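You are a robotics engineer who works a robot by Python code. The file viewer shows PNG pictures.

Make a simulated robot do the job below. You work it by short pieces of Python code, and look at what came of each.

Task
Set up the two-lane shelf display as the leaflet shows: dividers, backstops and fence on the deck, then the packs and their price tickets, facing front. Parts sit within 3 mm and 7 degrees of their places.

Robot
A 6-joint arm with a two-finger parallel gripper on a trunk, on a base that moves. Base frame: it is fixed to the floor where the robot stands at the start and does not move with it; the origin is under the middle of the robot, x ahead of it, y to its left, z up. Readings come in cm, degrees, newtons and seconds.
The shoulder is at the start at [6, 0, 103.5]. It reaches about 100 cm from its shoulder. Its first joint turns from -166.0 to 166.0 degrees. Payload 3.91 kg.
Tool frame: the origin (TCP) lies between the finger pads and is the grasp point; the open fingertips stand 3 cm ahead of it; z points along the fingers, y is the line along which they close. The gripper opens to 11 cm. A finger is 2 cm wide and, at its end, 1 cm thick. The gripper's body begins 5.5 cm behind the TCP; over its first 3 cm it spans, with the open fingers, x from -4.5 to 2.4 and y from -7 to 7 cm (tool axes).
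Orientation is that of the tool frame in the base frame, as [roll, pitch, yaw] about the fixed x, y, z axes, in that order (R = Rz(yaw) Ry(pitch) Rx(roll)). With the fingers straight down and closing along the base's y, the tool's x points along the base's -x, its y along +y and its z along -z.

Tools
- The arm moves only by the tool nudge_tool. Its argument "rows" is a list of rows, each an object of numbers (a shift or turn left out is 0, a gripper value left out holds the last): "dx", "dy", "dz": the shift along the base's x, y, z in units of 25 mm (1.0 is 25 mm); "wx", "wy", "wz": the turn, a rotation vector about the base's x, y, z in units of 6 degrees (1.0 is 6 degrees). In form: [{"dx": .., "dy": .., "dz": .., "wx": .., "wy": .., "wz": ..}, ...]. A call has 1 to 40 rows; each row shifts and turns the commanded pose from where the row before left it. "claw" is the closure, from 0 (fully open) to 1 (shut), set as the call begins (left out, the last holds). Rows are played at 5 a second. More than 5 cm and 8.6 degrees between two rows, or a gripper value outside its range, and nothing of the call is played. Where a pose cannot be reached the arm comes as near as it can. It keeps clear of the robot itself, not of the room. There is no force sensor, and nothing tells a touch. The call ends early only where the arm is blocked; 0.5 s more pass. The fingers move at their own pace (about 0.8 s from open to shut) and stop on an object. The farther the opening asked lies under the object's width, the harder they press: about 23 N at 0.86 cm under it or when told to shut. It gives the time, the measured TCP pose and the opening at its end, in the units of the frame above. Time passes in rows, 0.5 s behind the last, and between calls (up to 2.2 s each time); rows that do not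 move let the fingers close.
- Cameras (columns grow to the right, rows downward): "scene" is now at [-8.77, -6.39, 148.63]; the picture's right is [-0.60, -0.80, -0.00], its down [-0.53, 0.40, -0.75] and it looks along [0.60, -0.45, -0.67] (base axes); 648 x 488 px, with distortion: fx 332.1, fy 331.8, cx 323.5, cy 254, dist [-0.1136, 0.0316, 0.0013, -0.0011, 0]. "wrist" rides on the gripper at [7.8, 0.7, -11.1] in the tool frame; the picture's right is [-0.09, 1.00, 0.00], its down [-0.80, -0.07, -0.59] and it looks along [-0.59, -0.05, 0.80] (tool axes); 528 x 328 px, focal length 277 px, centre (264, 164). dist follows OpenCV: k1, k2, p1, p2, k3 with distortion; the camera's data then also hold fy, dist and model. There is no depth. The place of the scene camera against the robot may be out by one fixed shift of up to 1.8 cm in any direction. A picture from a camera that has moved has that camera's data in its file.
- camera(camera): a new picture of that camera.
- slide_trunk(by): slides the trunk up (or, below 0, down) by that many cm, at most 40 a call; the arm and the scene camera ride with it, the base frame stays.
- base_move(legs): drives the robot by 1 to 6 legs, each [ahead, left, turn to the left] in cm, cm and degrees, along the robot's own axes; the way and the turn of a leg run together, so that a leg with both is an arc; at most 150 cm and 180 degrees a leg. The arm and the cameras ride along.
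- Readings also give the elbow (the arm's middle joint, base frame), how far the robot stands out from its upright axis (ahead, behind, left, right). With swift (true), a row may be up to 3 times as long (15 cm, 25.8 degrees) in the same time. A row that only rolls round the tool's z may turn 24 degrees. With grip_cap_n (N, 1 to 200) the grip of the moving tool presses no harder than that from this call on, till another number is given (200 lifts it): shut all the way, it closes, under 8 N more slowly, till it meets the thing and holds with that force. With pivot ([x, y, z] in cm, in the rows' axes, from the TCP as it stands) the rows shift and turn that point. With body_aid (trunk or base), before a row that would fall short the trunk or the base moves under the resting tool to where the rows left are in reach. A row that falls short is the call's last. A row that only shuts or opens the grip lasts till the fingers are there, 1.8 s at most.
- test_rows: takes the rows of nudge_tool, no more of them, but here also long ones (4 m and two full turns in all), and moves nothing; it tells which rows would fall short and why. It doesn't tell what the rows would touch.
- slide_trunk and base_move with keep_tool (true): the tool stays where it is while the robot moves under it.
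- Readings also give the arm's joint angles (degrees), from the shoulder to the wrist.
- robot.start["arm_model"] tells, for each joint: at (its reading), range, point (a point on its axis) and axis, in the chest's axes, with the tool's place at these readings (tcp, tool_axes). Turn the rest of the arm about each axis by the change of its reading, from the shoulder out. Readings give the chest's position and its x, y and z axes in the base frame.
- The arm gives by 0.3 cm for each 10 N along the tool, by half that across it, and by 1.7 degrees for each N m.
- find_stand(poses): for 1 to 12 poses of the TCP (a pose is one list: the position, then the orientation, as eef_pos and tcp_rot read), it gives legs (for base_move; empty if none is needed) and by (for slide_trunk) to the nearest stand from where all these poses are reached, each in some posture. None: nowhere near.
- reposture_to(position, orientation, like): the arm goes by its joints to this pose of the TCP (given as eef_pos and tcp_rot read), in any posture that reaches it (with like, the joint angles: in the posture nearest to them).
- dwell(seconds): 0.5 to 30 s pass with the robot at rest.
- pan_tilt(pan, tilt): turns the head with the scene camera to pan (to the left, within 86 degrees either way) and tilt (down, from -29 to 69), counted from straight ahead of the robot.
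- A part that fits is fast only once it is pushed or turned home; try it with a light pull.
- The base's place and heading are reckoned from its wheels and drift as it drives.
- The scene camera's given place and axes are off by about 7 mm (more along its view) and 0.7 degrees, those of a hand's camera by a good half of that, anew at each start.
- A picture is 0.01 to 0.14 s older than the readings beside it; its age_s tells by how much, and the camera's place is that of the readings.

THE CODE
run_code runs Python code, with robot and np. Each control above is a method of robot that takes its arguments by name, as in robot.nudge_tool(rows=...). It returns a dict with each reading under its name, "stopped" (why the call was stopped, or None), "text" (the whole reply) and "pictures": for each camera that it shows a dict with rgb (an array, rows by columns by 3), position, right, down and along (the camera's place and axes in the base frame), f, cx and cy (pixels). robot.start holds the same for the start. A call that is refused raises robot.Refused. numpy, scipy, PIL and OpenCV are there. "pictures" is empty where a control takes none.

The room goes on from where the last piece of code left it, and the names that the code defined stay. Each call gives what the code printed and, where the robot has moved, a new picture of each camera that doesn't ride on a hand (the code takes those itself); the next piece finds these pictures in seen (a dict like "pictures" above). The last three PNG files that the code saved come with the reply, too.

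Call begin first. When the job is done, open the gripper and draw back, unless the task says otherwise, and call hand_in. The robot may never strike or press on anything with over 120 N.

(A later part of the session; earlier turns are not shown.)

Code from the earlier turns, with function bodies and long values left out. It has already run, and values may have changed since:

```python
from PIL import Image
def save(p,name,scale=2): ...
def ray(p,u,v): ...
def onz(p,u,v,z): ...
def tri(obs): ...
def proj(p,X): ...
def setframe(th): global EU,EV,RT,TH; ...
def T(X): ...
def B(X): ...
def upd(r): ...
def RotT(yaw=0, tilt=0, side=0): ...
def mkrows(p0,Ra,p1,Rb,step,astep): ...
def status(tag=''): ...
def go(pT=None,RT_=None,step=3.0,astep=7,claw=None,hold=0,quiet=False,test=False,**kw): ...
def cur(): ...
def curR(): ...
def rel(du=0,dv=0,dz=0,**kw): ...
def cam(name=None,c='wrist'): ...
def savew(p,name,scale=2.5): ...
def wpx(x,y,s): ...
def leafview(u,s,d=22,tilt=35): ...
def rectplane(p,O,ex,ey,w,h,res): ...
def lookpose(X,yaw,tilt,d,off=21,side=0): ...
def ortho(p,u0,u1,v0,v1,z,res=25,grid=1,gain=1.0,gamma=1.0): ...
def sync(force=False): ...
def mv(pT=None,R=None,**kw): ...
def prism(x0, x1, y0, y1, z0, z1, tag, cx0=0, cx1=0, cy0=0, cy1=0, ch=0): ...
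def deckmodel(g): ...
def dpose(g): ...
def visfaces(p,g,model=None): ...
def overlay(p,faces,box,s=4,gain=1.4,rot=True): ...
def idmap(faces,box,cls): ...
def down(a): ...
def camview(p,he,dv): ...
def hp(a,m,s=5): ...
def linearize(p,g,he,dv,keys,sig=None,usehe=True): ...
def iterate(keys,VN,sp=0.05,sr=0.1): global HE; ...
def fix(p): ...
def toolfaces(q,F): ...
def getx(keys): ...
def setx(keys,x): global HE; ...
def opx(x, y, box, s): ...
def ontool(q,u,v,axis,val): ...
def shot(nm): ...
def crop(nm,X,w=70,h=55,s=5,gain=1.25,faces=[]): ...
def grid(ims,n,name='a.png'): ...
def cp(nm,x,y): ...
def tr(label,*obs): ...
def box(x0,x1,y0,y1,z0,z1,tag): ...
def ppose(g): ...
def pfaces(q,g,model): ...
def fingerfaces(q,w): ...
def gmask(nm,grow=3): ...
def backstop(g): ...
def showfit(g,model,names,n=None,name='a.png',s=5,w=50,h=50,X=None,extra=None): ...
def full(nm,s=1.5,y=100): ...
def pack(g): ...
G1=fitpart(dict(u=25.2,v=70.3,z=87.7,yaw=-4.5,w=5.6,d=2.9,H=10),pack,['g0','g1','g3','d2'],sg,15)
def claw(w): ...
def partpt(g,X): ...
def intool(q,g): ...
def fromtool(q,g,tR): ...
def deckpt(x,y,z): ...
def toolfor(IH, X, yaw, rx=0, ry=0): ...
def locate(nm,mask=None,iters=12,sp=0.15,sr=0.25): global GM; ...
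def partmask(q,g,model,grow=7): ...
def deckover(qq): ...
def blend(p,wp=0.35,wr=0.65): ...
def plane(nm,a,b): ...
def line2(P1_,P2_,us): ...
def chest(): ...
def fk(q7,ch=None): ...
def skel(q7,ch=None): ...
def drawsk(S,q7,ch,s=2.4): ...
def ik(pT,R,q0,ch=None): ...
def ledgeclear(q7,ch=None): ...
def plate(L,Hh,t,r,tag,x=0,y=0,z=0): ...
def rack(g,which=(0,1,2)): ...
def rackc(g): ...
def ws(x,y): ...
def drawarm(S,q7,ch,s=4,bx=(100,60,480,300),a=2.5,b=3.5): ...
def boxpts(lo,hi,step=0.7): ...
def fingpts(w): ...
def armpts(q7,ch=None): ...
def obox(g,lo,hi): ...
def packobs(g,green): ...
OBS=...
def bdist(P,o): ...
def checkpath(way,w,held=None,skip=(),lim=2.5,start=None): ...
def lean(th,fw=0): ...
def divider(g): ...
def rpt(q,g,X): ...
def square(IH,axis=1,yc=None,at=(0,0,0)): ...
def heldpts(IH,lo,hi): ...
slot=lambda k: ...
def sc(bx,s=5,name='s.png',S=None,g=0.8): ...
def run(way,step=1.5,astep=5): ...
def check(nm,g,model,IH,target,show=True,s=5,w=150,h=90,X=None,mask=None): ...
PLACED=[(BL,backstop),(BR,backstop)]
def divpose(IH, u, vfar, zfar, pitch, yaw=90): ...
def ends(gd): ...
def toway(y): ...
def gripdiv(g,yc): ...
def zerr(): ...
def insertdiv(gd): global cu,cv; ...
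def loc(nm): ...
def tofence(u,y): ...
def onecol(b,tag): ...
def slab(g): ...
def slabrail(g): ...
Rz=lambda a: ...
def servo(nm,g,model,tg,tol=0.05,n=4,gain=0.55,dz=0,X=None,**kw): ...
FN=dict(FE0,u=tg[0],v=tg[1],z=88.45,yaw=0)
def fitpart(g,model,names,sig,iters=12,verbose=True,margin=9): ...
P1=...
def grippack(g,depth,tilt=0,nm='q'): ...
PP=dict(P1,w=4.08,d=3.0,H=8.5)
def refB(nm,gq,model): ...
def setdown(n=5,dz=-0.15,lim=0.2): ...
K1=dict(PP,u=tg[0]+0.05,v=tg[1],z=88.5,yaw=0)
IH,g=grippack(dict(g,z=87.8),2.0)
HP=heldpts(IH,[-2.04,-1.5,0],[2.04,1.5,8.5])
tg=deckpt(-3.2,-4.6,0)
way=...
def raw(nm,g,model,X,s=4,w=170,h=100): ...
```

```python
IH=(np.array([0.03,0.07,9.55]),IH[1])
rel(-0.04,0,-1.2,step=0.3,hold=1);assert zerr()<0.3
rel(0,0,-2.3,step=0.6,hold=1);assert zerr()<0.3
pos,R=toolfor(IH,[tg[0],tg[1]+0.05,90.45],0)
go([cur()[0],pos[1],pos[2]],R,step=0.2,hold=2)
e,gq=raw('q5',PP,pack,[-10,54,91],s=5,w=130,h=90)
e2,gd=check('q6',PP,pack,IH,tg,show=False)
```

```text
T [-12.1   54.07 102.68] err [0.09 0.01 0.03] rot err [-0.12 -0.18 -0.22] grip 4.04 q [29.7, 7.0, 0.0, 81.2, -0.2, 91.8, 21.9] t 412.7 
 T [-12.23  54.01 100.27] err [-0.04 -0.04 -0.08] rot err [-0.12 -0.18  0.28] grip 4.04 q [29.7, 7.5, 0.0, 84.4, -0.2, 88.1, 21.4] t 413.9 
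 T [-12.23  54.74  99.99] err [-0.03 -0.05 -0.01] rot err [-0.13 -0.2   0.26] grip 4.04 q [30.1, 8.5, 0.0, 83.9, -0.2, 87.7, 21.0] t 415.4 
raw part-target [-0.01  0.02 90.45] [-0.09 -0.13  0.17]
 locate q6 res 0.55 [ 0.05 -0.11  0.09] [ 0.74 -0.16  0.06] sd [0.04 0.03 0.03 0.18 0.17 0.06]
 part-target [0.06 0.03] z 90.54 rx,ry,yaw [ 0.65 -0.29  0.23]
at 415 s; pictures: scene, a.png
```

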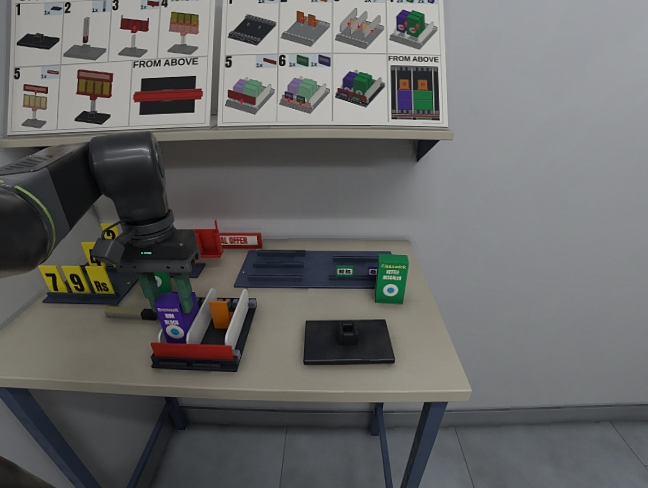

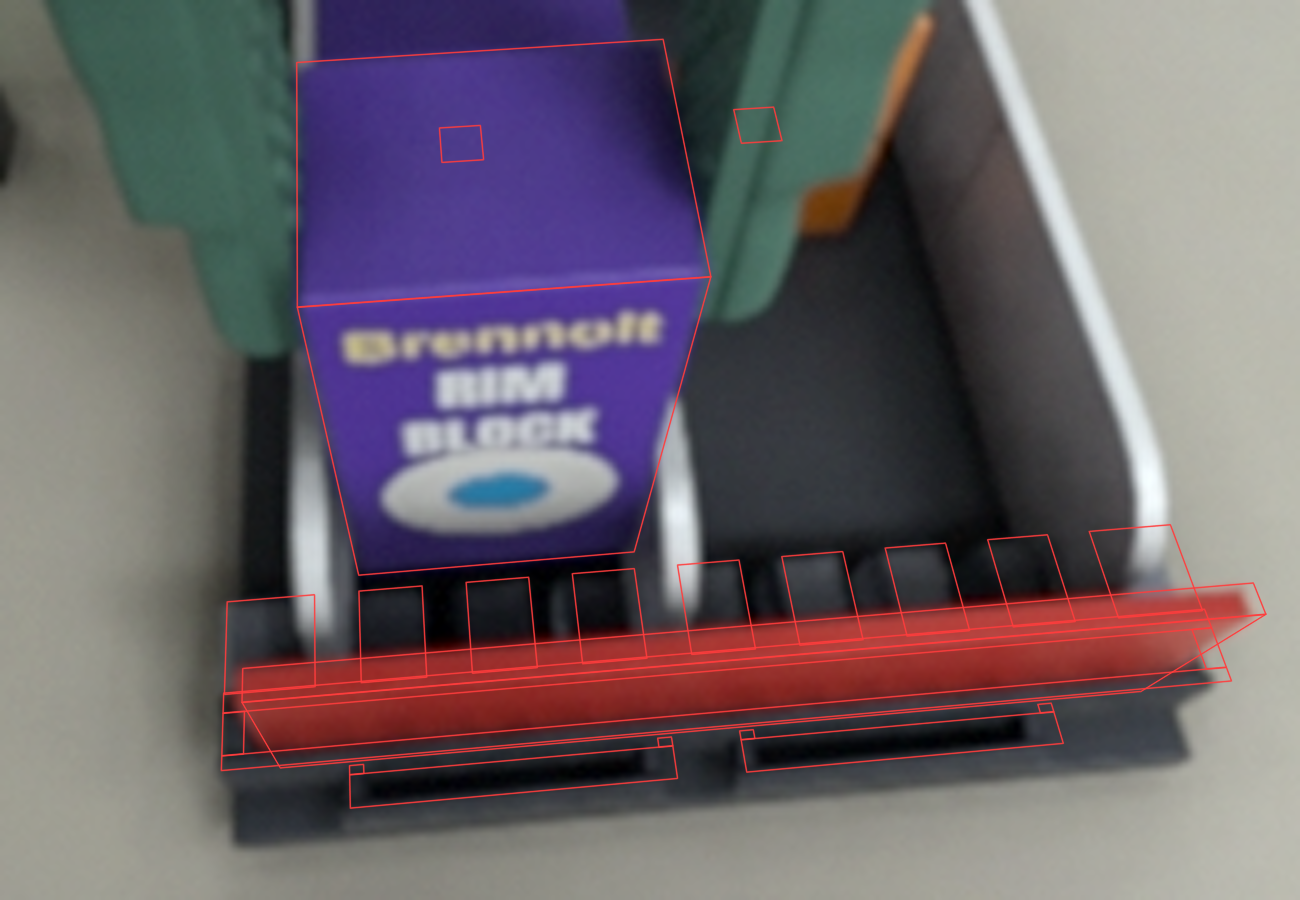

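```python
ok=True
for dz in[-0.45,-0.4,-0.5,-0.3]:
    rel(0,0,dz,step=0.25,hold=1)
    if zerr()>0.27:ok=False;break
e,gq=raw('q5',PP,pack,[-10,54,91],s=5,w=130,h=90)
if ok:
    setdown();go(claw=claw(5.2),hold=5);mv(cur()+[0,0,2.5],step=0.6,quiet=True);mv(cur()+[0,1.5,4.5],step=1.5,hold=2);q=shot('q7')
    K2=dict(PP,u=tg[0],v=tg[1],z=88.5,yaw=0)
    showfit(K2,pack,['q7'],X=[-10,56,92],s=4,w=170,h=100,extra=lambda q:deckover(q)+pfaces(q,K1,pack),name='b.png')
```

```text
T [-12.25  54.86  99.64] err [-0.05  0.07  0.09] rot err [-0.13 -0.2   0.26] grip 4.04 q [30.0, 8.6, 0.0, 84.5, -0.2, 87.0, 21.1] t 416.1 
 T [-12.28  54.88  99.27] err [-0.09  0.09  0.12] rot err [-0.13 -0.2   0.26] grip 4.04 q [30.1, 8.7, 0.0, 85.2, -0.2, 86.1, 21.1] t 416.9 
 T [-12.15  54.84  98.62] err [ 0.05  0.05 -0.03] rot err [-0.23 -0.2   0.26] grip 4.04 q [30.1, 8.9, 0.0, 85.8, -0.2, 85.4, 21.0] t 417.6 
 T [-12.19  54.88  98.38] err [0.   0.09 0.03] rot err [-0.13 -0.2   0.26] grip 4.04 q [30.2, 9.0, 0.0, 86.0, -0.2, 85.0, 20.9] t 418.3 
raw part-target [-0.    0.07 88.81] [-0.09 -0.13  0.17]
 T [-12.27  54.85  98.33] err [-0.07  0.06  0.13] rot err [-0.13 -0.2   0.26] grip 4.04 q [30.1, 9.0, 0.0, 86.3, -0.2, 84.7, 21.1] t 418.8 
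 T [-12.09  54.75  98.13] err [ 0.1  -0.04  0.08] rot err [-0.03 -0.2   0.26] grip 4.04 q [30.1, 9.0, 0.0, 86.5, -0.2, 84.5, 21.1] t 419.3 
 T [-12.08  54.76  98.13] err [ 0.11 -0.03  0.23] rot err [-0.13 -0.1   0.26] grip 4.04 q [30.2, 9.1, 0.0, 86.4, -0.1, 84.5, 20.9] t 419.8 
part z 88.48240543088366
 T [-12.05  54.78  98.1 ] err [ 0.14 -0.01  0.02] rot err [-0.03 -0.1   0.16] grip 5.24 q [30.2, 9.0, 0.0, 86.5, -0.1, 84.5, 21.0] t 422.0 
 T [-12.18  56.23 105.17] err [ 0.01 -0.06  0.09] rot err [-0.03 -0.09  0.15] grip 5.24 q [31.0, 9.6, 0.0, 74.6, -0.1, 95.7, 20.1] t 424.8
at 425 s; pictures: scene, a.png, b.png
```

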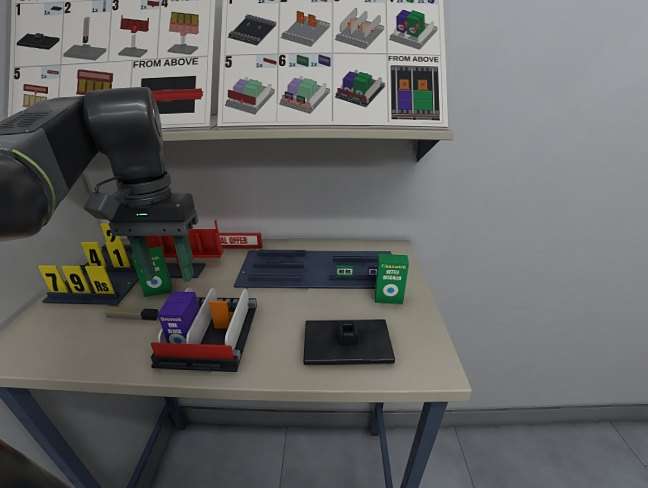

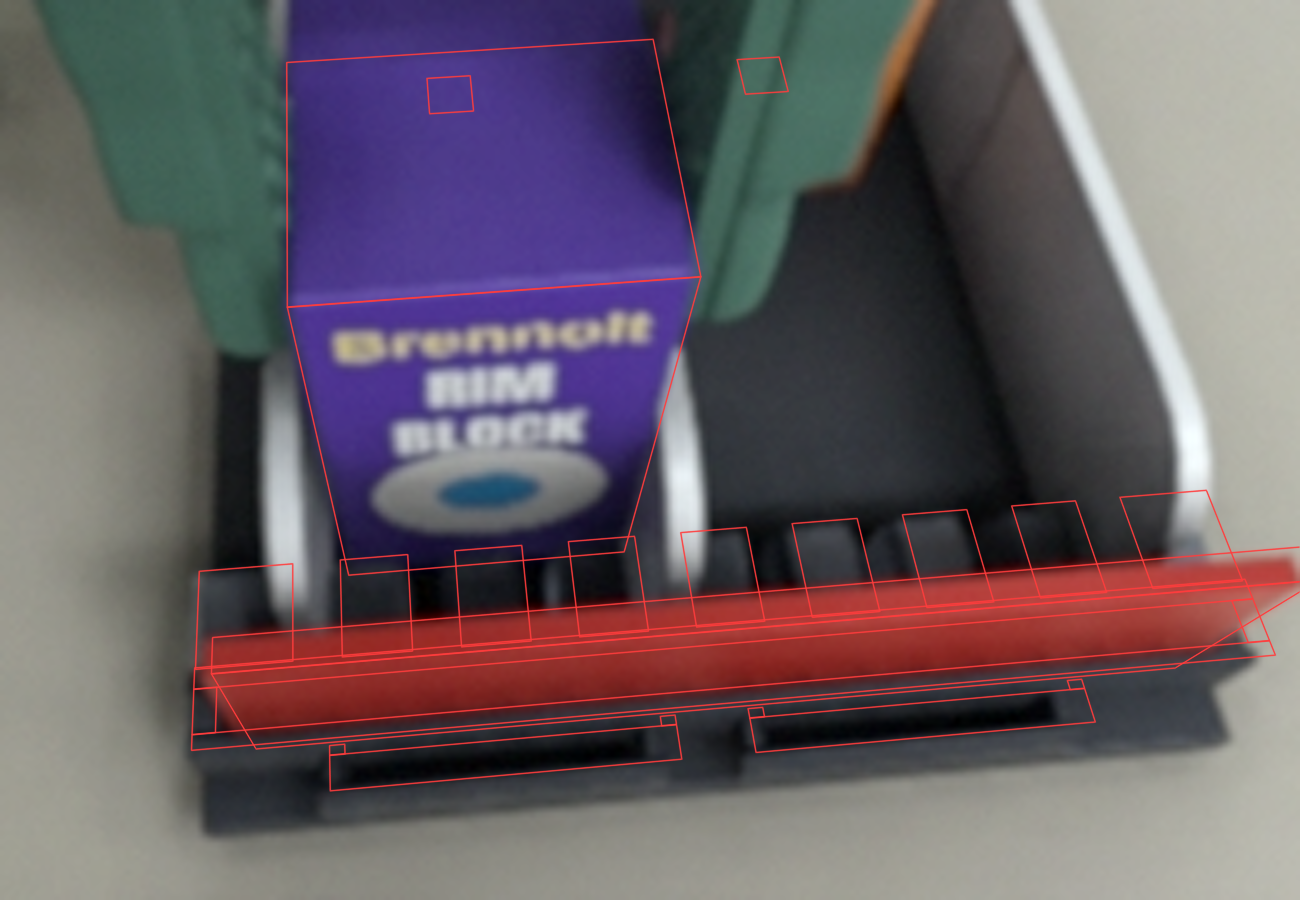

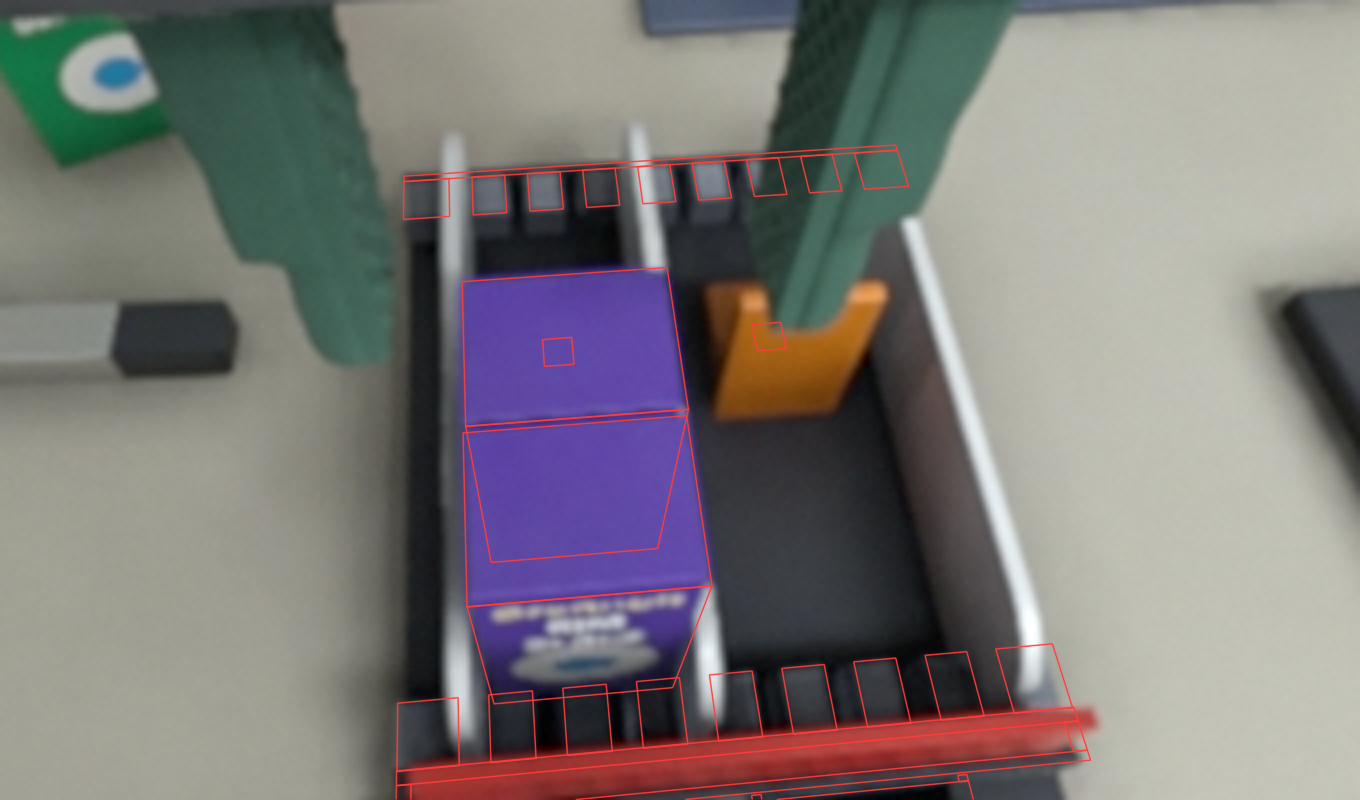

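```python
PLACED.append((K2,pack));OBS['K2']=obox(K2,[-2.05,-1.5,80],[2.05,1.5,97])
GP=dict(G1,w=5.7,d=3.0,H=10.0)
G2=dict(GP,u=-24.96,v=71.7,z=87.9,yaw=21)
R=RotT(21,10);pos=np.array([G2['u'],G2['v'],96.9])-R@[0,0,3]
way=[([-20,62,107],RotT(10,10)),(pos+[0.5,-2,4],R),(pos,R),(pos+[0,0,3],R),(pos+[2,-6,8],R)]
checkpath(way,8)
go(claw=claw(8),quiet=True);run(way[:2],2,7);rel(hold=1,quiet=True);shot('q0')
g=fitpart(G2,pack,['q0','h0','h2','h3','r0'],dict(u=.3,v=.3,z=.15,yaw=3,H=.1),12)
g=fitpart(g,pack,['q0'],dict(u=.3,v=.3,yaw=1),8)
showfit(g,pack,['q0','r0'],s=4,w=95,h=80)
```

```text
[-20.  62. 107.] q [23. 15.  0. 67. -3. 89. 18.] min|q5| 89 max|q6| 20 {}
[-24.27  69.21 103.85] q [24. 26.  0. 57. -1. 87.  7.] min|q5| 87 max|q6| 16 {}
[-24.77  71.21  99.85] q [24. 30.  0. 58. -1. 82.  6.] min|q5| 82 max|q6| 7 {'fing-G2': 1.1, 'fing-cards': 1.2}
[-24.77  71.21 102.85] q [24. 29.  0. 54. -1. 87.  6.] min|q5| 84 max|q6| 6 {'fing-cards': 2.3, 'fing-G2': 1.2, 'arm-ledge': 2.4}
[-22.77  65.21 107.85] q [23. 21.  0. 58. -1. 91.  7.] min|q5| 87 max|q6| 7 {}
 T [-24.36  69.28 103.81] err [-0.08  0.06 -0.04] rot err [-0.06  0.17  0.18] grip 8.04 q [23.5, 26.3, 0.0, 56.8, -1.0, 86.9, 6.8] t 428.6 
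res [7.5 7.9 8.2 7.4 6.2] u=-25.02(0.00) v=71.76(0.01) z=88.01(0.02) yaw=21.02(0.15) H=9.81(0.01) last 0.1
res [7.1] u=-25.04(0.01) v=71.77(0.01) yaw=20.91(0.28) last 0.1
at 430 s; pictures: scene, a.png
```

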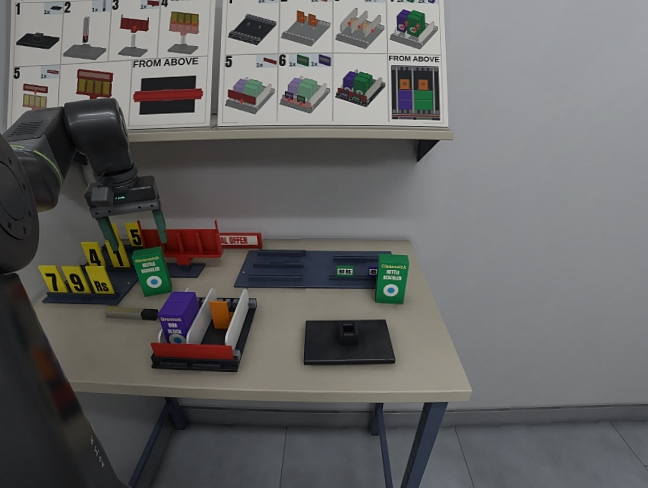

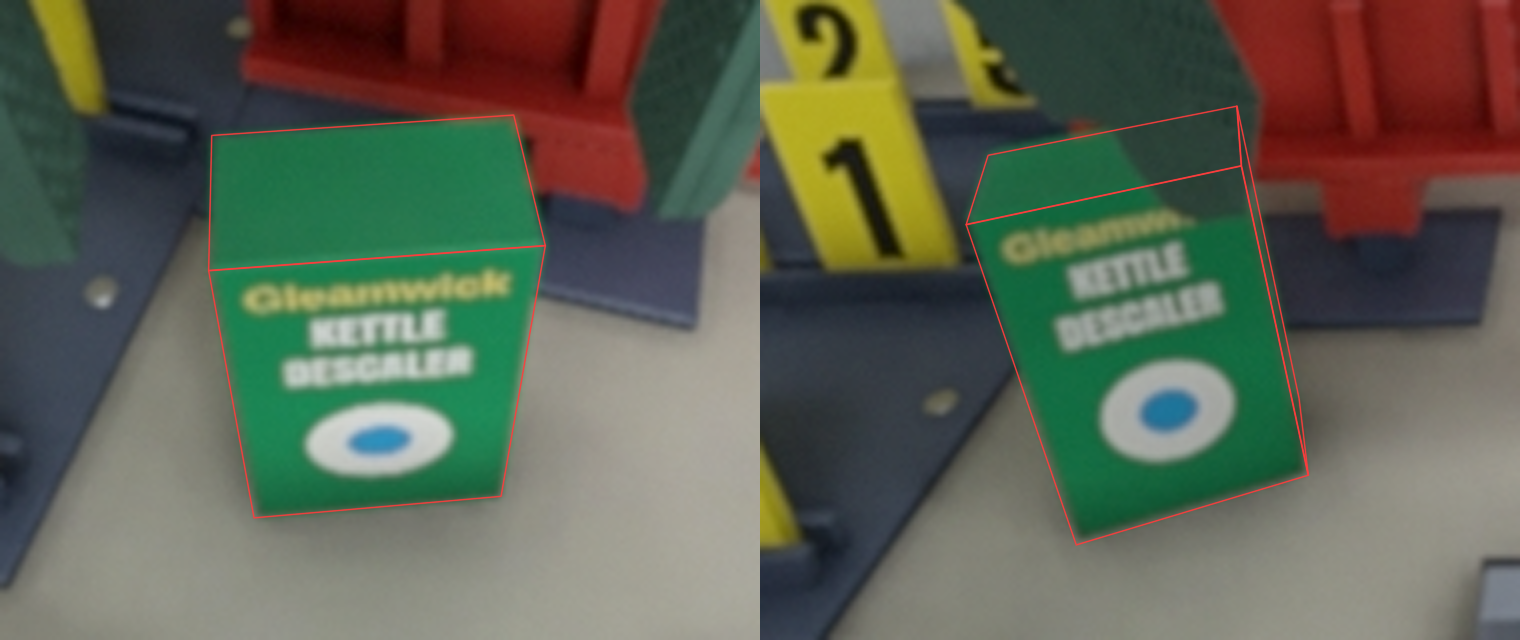

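```python
IH,g=grippack(dict(g,z=87.83,H=10.0),1.0,tilt=10)
OBS.pop('G2');HP=heldpts(IH,[-2.85,-1.5,0],[2.85,1.5,10])
tg=deckpt(2.4,-1.5,0)
way=[(cur()+[2,-6,8.5],curR()),toolfor(IH,[tg[0],tg[1]-0.8,99],0),toolfor(IH,[tg[0],tg[1]-0.6,94.3],0),toolfor(IH,[tg[0],tg[1]-0.6,89.5],0),toolfor(IH,[tg[0],tg[1],88.5],0)]
checkpath(way,5.7,HP)
```

```text
T [-24.8   71.33  99.7 ] err [ 0.05  0.05 -0.08] rot err [-0.09 -0.04  0.15] grip 8.04 q [24.0, 29.6, 0.0, 58.4, -1.0, 82.0, 6.4] t 431.2 
res [7.4] u=-25.14(0.01) v=71.85(0.01) yaw=20.50(0.24) last 0.0
y in tool 0.08574977773605544
 T [-24.83  71.29  99.74] err [ 0.02  0.01 -0.04] rot err [-0.09 -0.03  0.14] grip 5.62 q [23.9, 29.5, 0.0, 58.4, -1.1, 82.0, 6.5] t 434.4 
res [8.9] u=-25.16(0.01) v=71.80(0.01) yaw=20.65(0.26) last 0.1
[ 1.47  0.11 11.86]
 T [-24.92  71.32 102.9 ] err [-0.07  0.04  0.12] rot err [-0.09 -0.03  0.14] grip 5.62 q [24.0, 29.3, 0.0, 53.9, -1.1, 86.8, 6.4] t 436.4 
res [9.4] u=-25.17(0.01) v=71.83(0.01) yaw=20.88(0.26) last 0.0
[ 1.46  0.08 11.86]
 squared by [-0.02 -0.   -0.13]
[-22.85  65.28 111.28] q [23. 21.  0. 52. -1. 97.  7.] min|q5| 88 max|q6| 7 {'arm-ledge': 2.3}
[ -6.56  56.43 110.93] q [38.  5.  0. 72. -2. 94. 13.] min|q5| 94 max|q6| 13 {'part-K1': 2.0, 'part-K2': 2.0}
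[ -6.56  56.63 106.23] q [38.  5.  0. 79. -2. 87. 13.] min|q5| 87 max|q6| 13 {'part-K1': 0.6, 'part-K2': 0.7, 'part-BL': 1.3, 'part-BR': 0.7, 'part-DM': 0.5, 'part-DR': 0.5}
[ -6.56  56.63 101.43] q [38.  5.  0. 86. -2. 79. 13.] min|q5| 79 max|q6| 13 {'part-BL': 1.3, 'part-BR': 0.7, 'part-DM': 0.2, 'part-DR': 0.1, 'part-K1': 0.6, 'part-K2': 0.7, 'part-blocks': 1.2, 'part-table': 1.2, 'fing-K1': 1.3, 'fing-K2': 1.3}
[ -6.56  57.23 100.43] q [39.  6.  0. 87. -2. 77. 13.] min|q5| 77 max|q6| 13 {'part-table': 0.2, 'part-BL': 1.1, 'part-BR': 0.1, 'part-blocks': 0.6, 'part-DM': 0.2, 'part-DR': 0.1, 'fing-K1': 0.3, 'part-K1': 0.6, 'fing-K2': 0.6, 'part-K2': 0.7}
at 436 s; pictures: scene, a.png
```

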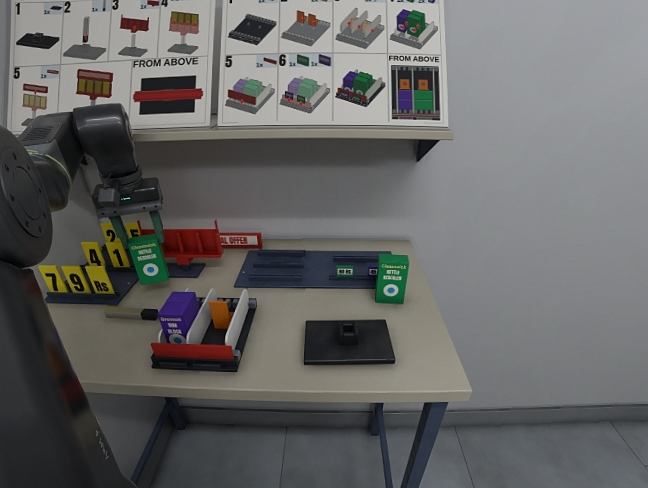

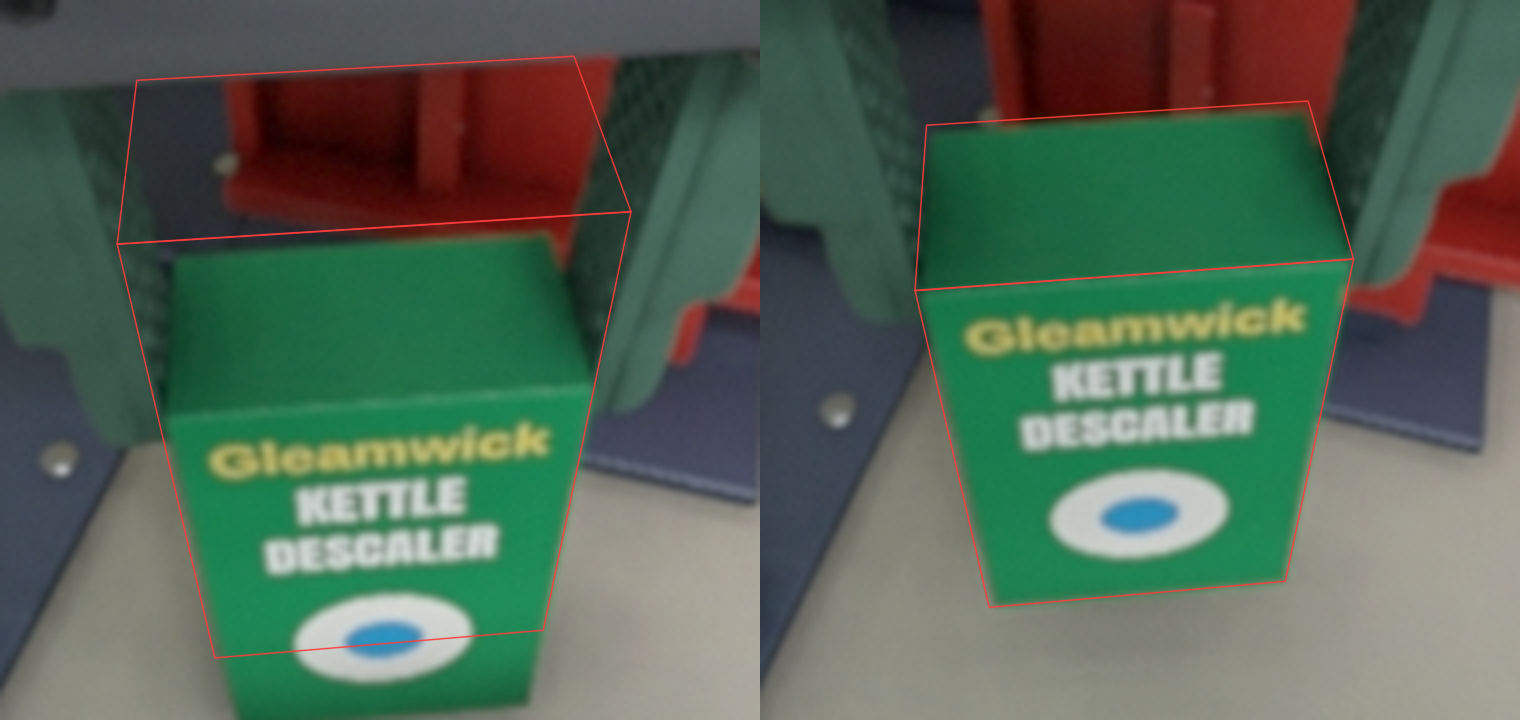

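```python
run(way[:2],2,6);mv(*way[2],step=0.8,hold=2)
e,gq=raw('q4',GP,pack,[-7,56,93],s=4,w=170,h=100)
```

```text
T [ -6.56  56.41 110.96] err [-0.   -0.01  0.02] rot err [ 0.06 -0.   -0.03] grip 5.62 q [37.9, 4.5, 0.0, 71.5, -2.3, 94.3, 13.1] t 441.2 
 T [ -6.48  56.64 106.16] err [ 0.08  0.02 -0.07] rot err [ 0.07 -0.   -0.04] grip 5.62 q [38.1, 4.5, 0.0, 78.9, -2.2, 86.8, 13.2] t 443.1 
raw part-target [ 0.03 -0.58 94.27] [ 0.05 -0.   -0.03]
at 443 s; pictures: scene, a.png
```

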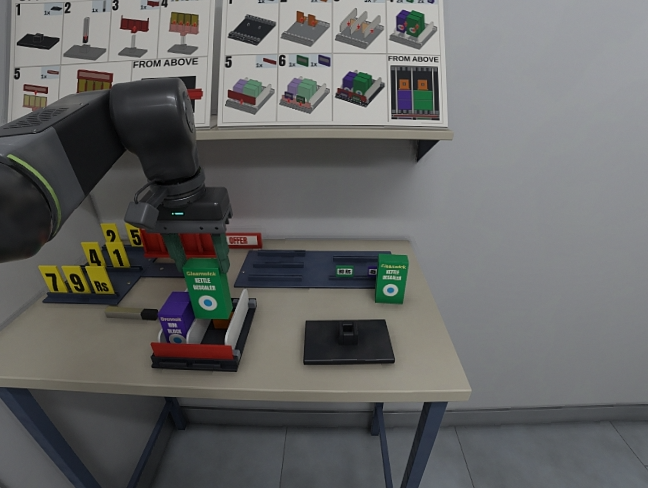

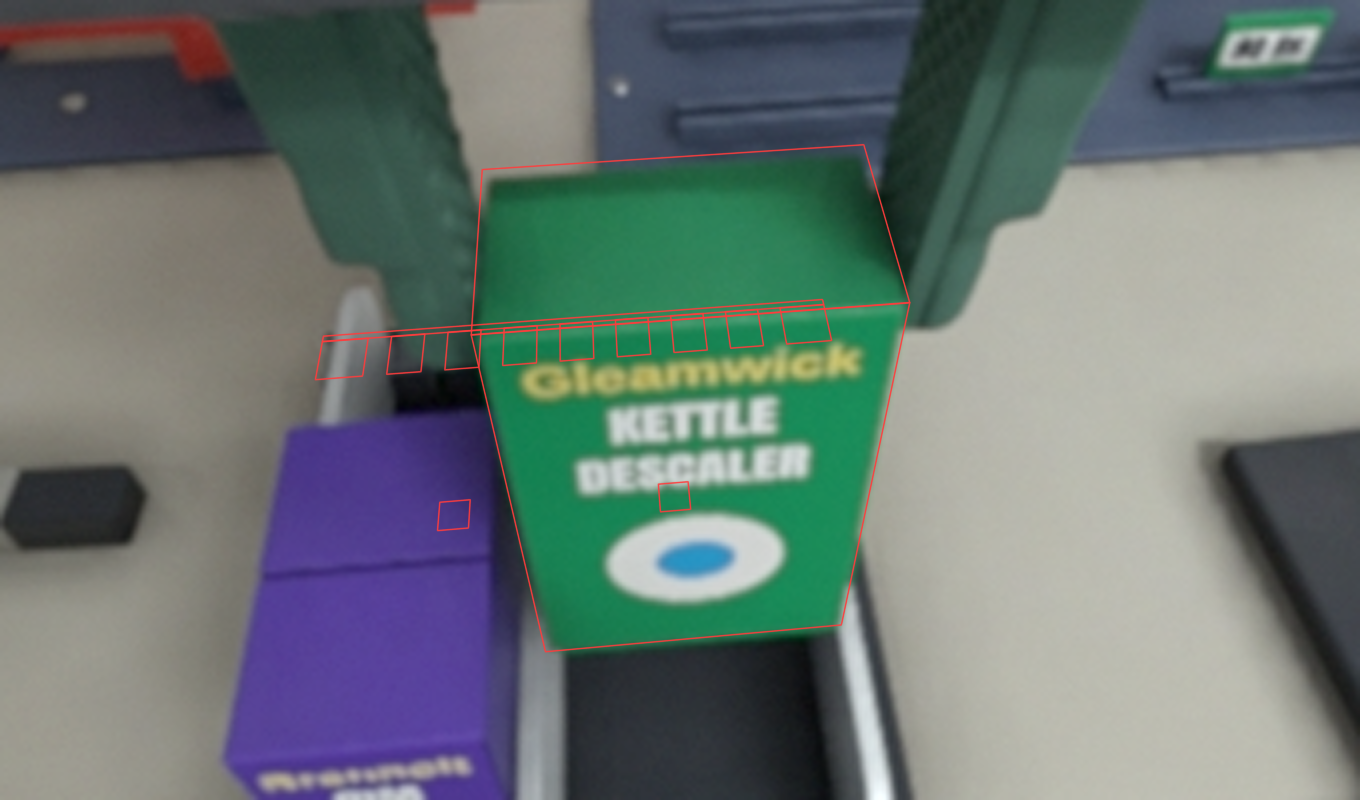

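```python
IH=(IH[0]+[0.06,0,0.03],IH[1]);PP_=PP;PP=GP
rel(0,0,-1.2,step=0.3,hold=1);assert zerr()<0.3
rel(0,0,-3.7,step=0.6,hold=1);assert zerr()<0.3
pos,R=toolfor(IH,[tg[0],tg[1],89.1],0)
go([cur()[0],pos[1],pos[2]],R,step=0.2,hold=2)
q=shot('q5');gq=fromtool(q,GP,IH);print(gq['u']-tg[0],gq['v']-tg[1],gq['z'])
showfit(gq,pack,['q5'],X=[-8,55,93],s=4,w=170,h=100,extra=lambda q:deckover(q)+[f for k in(K1,K2) for f in pfaces(q,k,pack) if f[0][-1]=='t'])
```

```text
T [ -6.53  56.55 105.07] err [ 0.02 -0.08  0.04] rot err [ 0.06 -0.   -0.03] grip 5.62 q [38.0, 4.5, 0.0, 80.7, -2.2, 85.1, 13.4] t 444.4 
 T [ -6.53  56.68 101.3 ] err [ 0.03  0.05 -0.03] rot err [ 0.06 -0.   -0.03] grip 5.62 q [38.1, 5.1, 0.0, 86.0, -2.3, 79.2, 13.5] t 446.1 
 T [ -6.58  57.29 101.09] err [-0.03  0.01  0.02] rot err [ 0.07 -0.   -0.04] grip 5.62 q [38.3, 6.0, 0.0, 85.6, -2.2, 78.7, 13.3] t 447.4 
-0.002823833255044761 0.011166407347815266 89.10595904026675
at 447 s; pictures: scene, a.png
```

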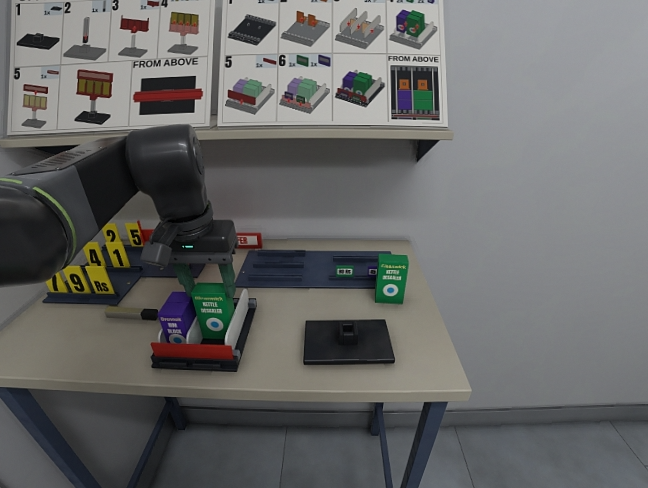

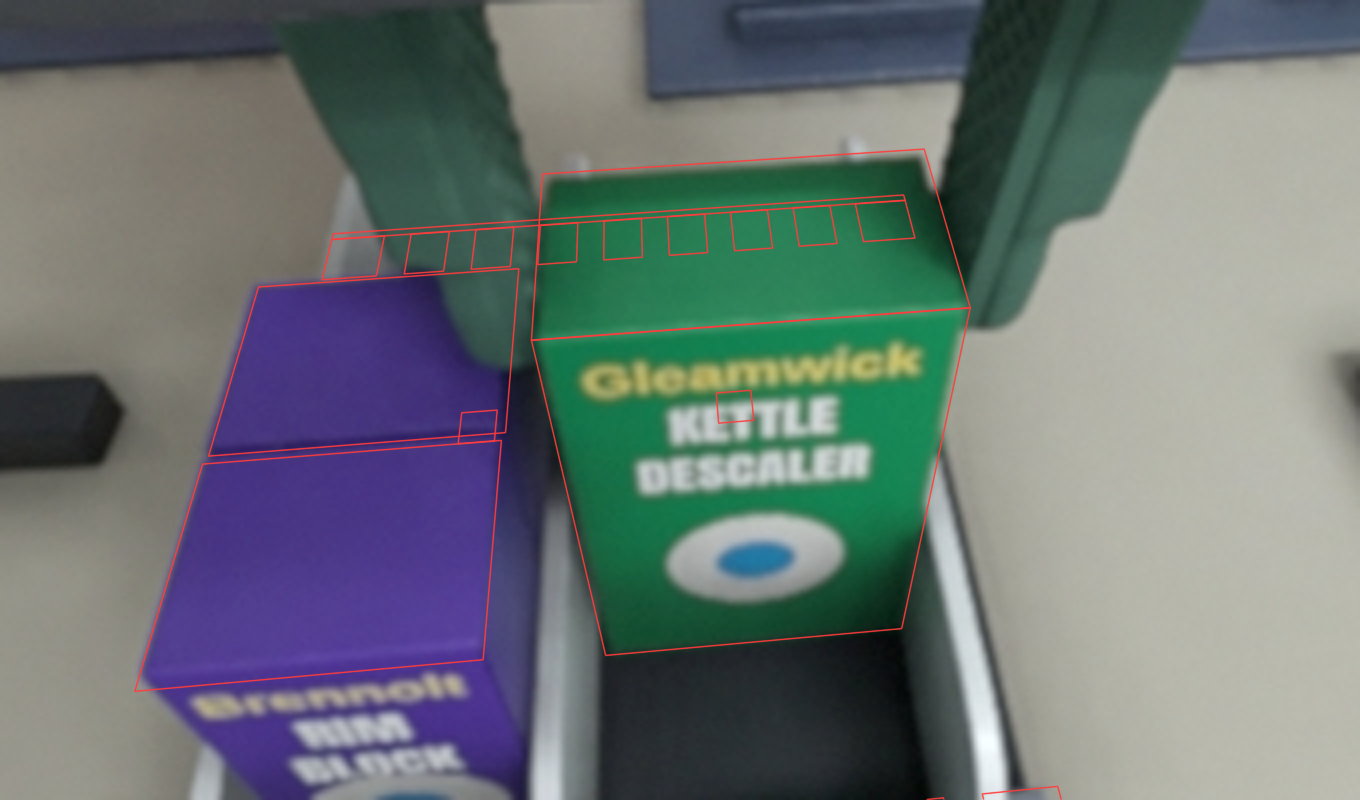

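```python
print(cur(), zerr())
import inspect
print(OBS.keys(), PLACED)
```

```text
[ -6.55  57.28 101.07] 0.015798619441596884
dict_keys(['ledge', 'leaf', 'bracket', 'holder', 'prong', 'prong2', 'header', 'cards', 'sign', 'wall', 'table', 'G1', 'tickG', 'tickP', 'BL', 'BR', 'blocks', 'combF', 'combB', 'rail0', 'rail1', 'rail2', 'DL', 'DM', 'DR', 'railF', 'railT', 'FN', 'K1', 'K2']) [({'u': -12.275049220722304, 'v': 61.22958621079518, 'z': 88.92376921319784, 'yaw': -0.24049090740141313, 'b': 1.380425106599062, 'bl': 1.3736578765897698, 'hw': 0.3918893456111357, 'hb': 1.1506668270865188, 'pw': 1.5089643083312583, 't': 0.32627210972356874, 'pz': 0, 'H': 6.11539024887165}, <function backstop at 0x7fba0a550040>), ({'u': -6.684129727285632, 'v': 61.21350800599857, 'z': 88.71572041972603, 'yaw': 0.971556237671231, 'b': 1.380425106599062, 'bl': 1.3736578765897698, 'hw': 0.3918893456111357, 'hb': 1.1506668270865188, 'pw': 1.5089643083312583, 't': 0.32627210972356874, 'pz': 0, 'H': 6.11539024887165}, <function backstop at 0x7fba0a550040>), ({'u': np.float64(-14.640793046208287), 'v': np.float64(59.33520828472734), 'z': 88.45, 'yaw': 90, 'L': 14.85, 'H': 5.25, 't': 0.4, 'r': 1.87}, <function divider at 0x7fba0a550ea0>), ({'u': np.float64(-9.840793046208292), 'v': np.float64(59.33520828472734), 'z': 88.45, 'yaw': 90, 'L': 14.85, 'H': 5.25, 't': 0.4, 'r': 1.87}, <function divider at 0x7fba0a550ea0>), ({'u': np.float64(-3.440793046208293), 'v': np.float64(59.33520828472734), 'z': 88.45, 'yaw': 90, 'L': 14.85, 'H': 5.25, 't': 0.4, 'r': 1.87}, <function divider at 0x7fba0a550ea0>), ({'u': np.float64(-9.040793046208291), 'v': np.float64(51.33), 'z': 88.45, 'yaw': 0, 'L': 13.2, 'H': 4.2, 't': 0.4}, <function slab at 0x7fba0a5519e0>), ({'u': np.float64(-12.19079304620829), 'v': np.float64(57.85520828472734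), 'z': 88.5, 'yaw': 0, 'w': 4.08, 'd': 3.0, 'H': 8.5}, <function pack at 0x7fba0a551b20>), ({'u': np.float64(-12.240793046208294), 'v': np.float64(54.735208284727335), 'z': 88.5, 'yaw': 0, 'w': 4.08, 'd': 3.0, 'H': 8.5}, <function pack at 0x7fba0a551b20>)]
at 447 s; pictures: none, as the robot has not moved
```

```python
e,gq=raw('gr5',PP,pack,[tg[0],tg[1]-1.5,94])
rel(dz=-0.25,step=0.2,hold=1)
setdown()
e,gq=raw('gr6',PP,pack,[tg[0],tg[1]-1.5,94],s=3,w=200,h=130)
```

```text
raw part-target [-0.    0.01 89.11] [ 0.04 -0.   -0.02]
 T [ -6.69  57.44 100.96] err [-0.14  0.16  0.14] rot err [ 0.07 -0.   -0.04] grip 5.62 q [38.2, 6.1, 0.0, 85.7, -2.2, 78.4, 13.4] t 448.1 
 T [ -6.56  57.33 100.78] err [-0.    0.05  0.11] rot err [ 0.07 -0.   -0.04] grip 5.62 q [38.3, 6.1, 0.0, 86.0, -2.2, 78.1, 13.3] t 448.6 
 T [ -6.6   57.47 100.65] err [-0.05  0.19  0.13] rot err [ 0.07 -0.   -0.04] grip 5.62 q [38.2, 6.2, 0.0, 86.3, -2.2, 77.8, 13.4] t 449.3 
 T [ -6.58  57.43 100.63] err [-0.03  0.15  0.26] rot err [ 0.17 -0.   -0.04] grip 5.62 q [38.3, 6.1, 0.0, 86.4, -2.2, 77.6, 13.4] t 449.7 
part z 88.55937350854767
raw part-target [ 0.01  0.07 88.63] [-0.02  0.   -0.02]
at 450 s; pictures: scene, a.png
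```

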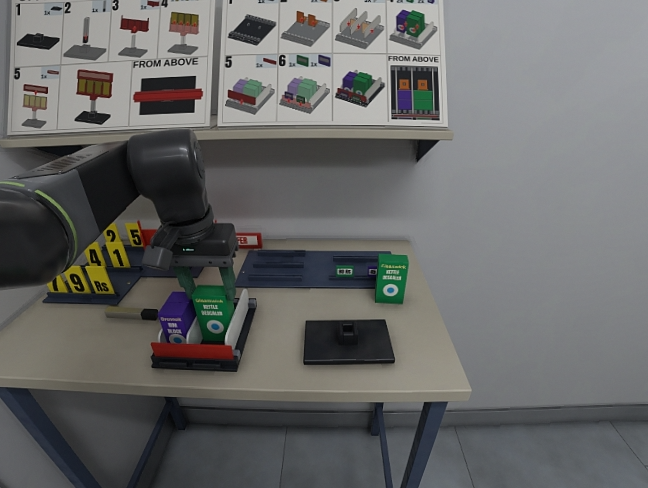

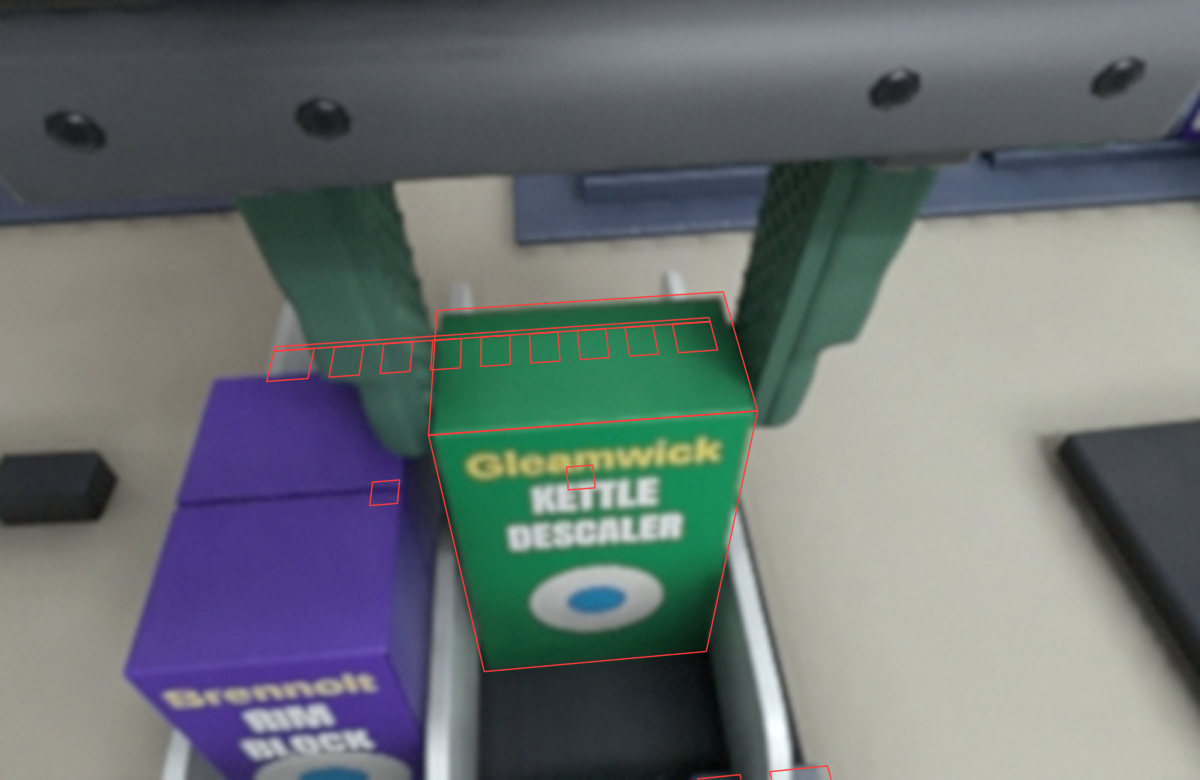

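```python
go(claw=claw(6.8),hold=5)
q=shot('gr7')
rel(dz=1.0,step=0.4,quiet=True);rel(dz=3,step=1,hold=2)
K3=dict(GP,u=tg[0],v=tg[1],z=88.5,yaw=0)
q=shot('gr8');g=fitpart(K3,pack,['gr8'],dict(u=.2,v=.2,yaw=1),8);print(g,tg)
showfit(g,pack,['gr7','gr8'],s=3,w=110,h=110)
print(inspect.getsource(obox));print(OBS['K1'],OBS['G1'],GP)
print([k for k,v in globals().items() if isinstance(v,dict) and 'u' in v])
```

```text
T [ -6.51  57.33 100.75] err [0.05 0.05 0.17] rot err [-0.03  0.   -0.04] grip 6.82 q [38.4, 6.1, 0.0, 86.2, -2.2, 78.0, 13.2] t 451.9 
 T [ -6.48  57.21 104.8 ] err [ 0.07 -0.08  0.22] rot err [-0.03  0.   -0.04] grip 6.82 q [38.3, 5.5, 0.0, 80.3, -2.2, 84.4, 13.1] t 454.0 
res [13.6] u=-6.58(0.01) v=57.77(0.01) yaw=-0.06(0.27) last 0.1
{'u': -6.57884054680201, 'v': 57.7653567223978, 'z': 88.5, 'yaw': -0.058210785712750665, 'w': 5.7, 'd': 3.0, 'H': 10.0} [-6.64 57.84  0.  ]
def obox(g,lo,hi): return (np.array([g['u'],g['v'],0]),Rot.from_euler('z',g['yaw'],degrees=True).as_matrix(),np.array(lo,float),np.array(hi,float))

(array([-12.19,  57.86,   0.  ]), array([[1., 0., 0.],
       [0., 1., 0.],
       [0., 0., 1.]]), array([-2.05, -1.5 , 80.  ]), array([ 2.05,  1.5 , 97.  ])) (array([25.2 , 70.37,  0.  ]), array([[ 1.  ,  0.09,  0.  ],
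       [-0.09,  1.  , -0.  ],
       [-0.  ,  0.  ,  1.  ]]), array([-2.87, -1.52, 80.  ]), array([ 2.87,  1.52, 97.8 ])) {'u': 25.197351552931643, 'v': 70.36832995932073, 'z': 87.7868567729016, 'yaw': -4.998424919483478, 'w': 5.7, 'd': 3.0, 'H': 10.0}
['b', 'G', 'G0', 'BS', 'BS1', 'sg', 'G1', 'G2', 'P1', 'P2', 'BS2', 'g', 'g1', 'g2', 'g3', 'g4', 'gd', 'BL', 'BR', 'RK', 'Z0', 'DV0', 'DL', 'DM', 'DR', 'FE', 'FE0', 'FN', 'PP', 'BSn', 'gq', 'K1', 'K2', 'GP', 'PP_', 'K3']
at 454 s; pictures: scene, a.png
```

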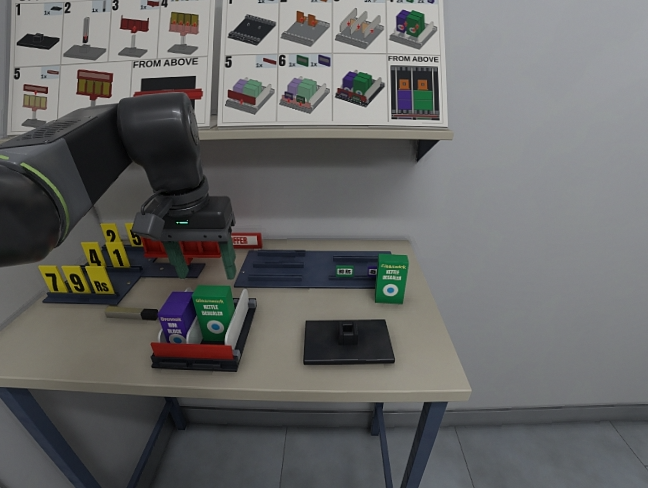

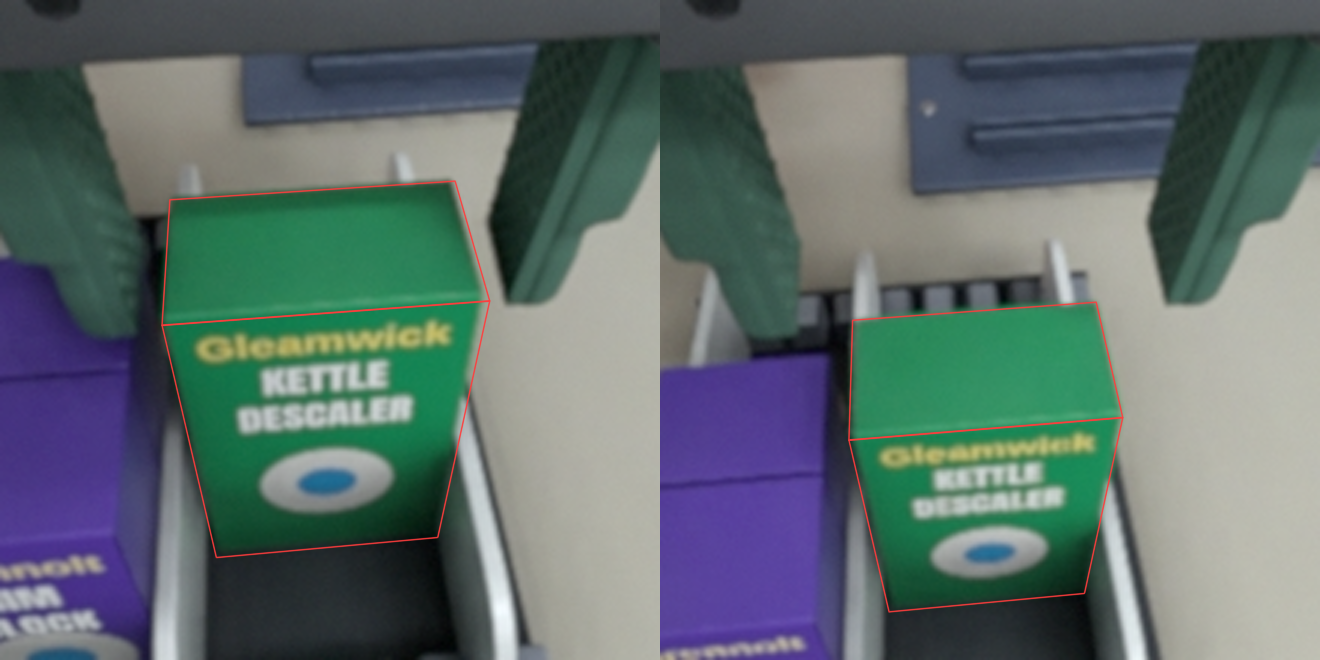

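```python
K3=dict(g);PLACED.append((K3,pack));OBS['K3']=obox(K3,[-2.85,-1.5,80],[2.85,1.5,98.5])
GG=dict(GP,z=87.65,H=10.0);print(GG)
R=RotT(-5,10);hov=np.array([GG['u'],GG['v'],97.65+3.5])-R@[0,0,3]
way=[(cur()+[0,0,2],curR()),(hov+[0,-3,2.5],R),(hov,R)]
checkpath(way,8)
checkpath([(hov+[0,0,-4.5],R)],8,start=(hov,R))
```

```text
{'u': 25.197351552931643, 'v': 70.36832995932073, 'z': 87.65, 'yaw': -4.998424919483478, 'w': 5.7, 'd': 3.0, 'H': 10.0}
[ -6.55  57.28 106.58] q [38.  6.  0. 77. -2. 87. 13.] min|q5| 87 max|q6| 13 {}
[ 25.15  66.85 106.6 ] q [ 78.  31.   0.  45.   4.  95. -21.] min|q5| 87 max|q6| 21 {}
[ 25.15  69.85 104.1 ] q [ 76.  35.   0.  43.   3.  93. -19.] min|q5| 93 max|q6| 20 {'arm-ledge': 1.3}
[25.15 69.85 99.6 ] q [ 76.  35.   0.  50.   3.  86. -20.] min|q5| 86 max|q6| 20 {'arm-ledge': 1.4, 'fing-G1': 1.1}
at 454 s; pictures: none, as the robot has not moved
```

```python
R=RotT(-5,16);hov=np.array([GG['u'],GG['v'],97.65+2.5])-R@[0,0,3]
way=[(cur()+[0,0,2],curR()),(hov+[0,-3,2.5],R),(hov,R)]
checkpath(way+[(hov+[0,0,-3.5],R)],8,lim=4)
```

```text
[ -6.55  57.28 106.58] q [38.  6.  0. 77. -2. 87. 13.] min|q5| 87 max|q6| 13 {}
[ 25.13  66.54 105.53] q [ 79.  28.   0.  52.   6.  86. -22.] min|q5| 84 max|q6| 22 {}
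[ 25.13  69.54 103.03] q [ 77.  31.   0.  50.   6.  83. -21.] min|q5| 83 max|q6| 21 {'fing-G1': 2.4, 'arm-ledge': 3.7}
[25.13 69.54 99.53] q [ 77.  32.   0.  55.   6.  78. -21.] min|q5| 78 max|q6| 21 {'arm-ledge': 3.9, 'fing-G1': 1.1}
at 454 s; pictures: none, as the robot has not moved
```

```python
go(cur()+[0,0,2],claw=claw(8),hold=2,quiet=True)
run(way[1:],step=2)
go(hold=2,quiet=True)
q=shot('g2a');g=fitpart(GG,pack,['g2a'],dict(u=.3,v=.3,yaw=2),10);print(g)
showfit(g,pack,['g2a'],s=4,w=140,h=110)
```

```text
T [ 25.24  69.63 103.1 ] err [0.1  0.08 0.06] rot err [-0.08  0.1   0.08] grip 8.01 q [77.2, 31.1, 0.0, 50.4, 5.8, 83.6, -21.0] t 459.7 
res [7.9] u=24.91(0.00) v=70.30(0.01) yaw=-4.51(0.21) last 0.1
{'u': 24.909455544479457, 'v': 70.30056055992274, 'z': 87.65, 'yaw': -4.506183991167603, 'w': 5.7, 'd': 3.0, 'H': 10.0}
at 460 s; pictures: scene, a.png
```

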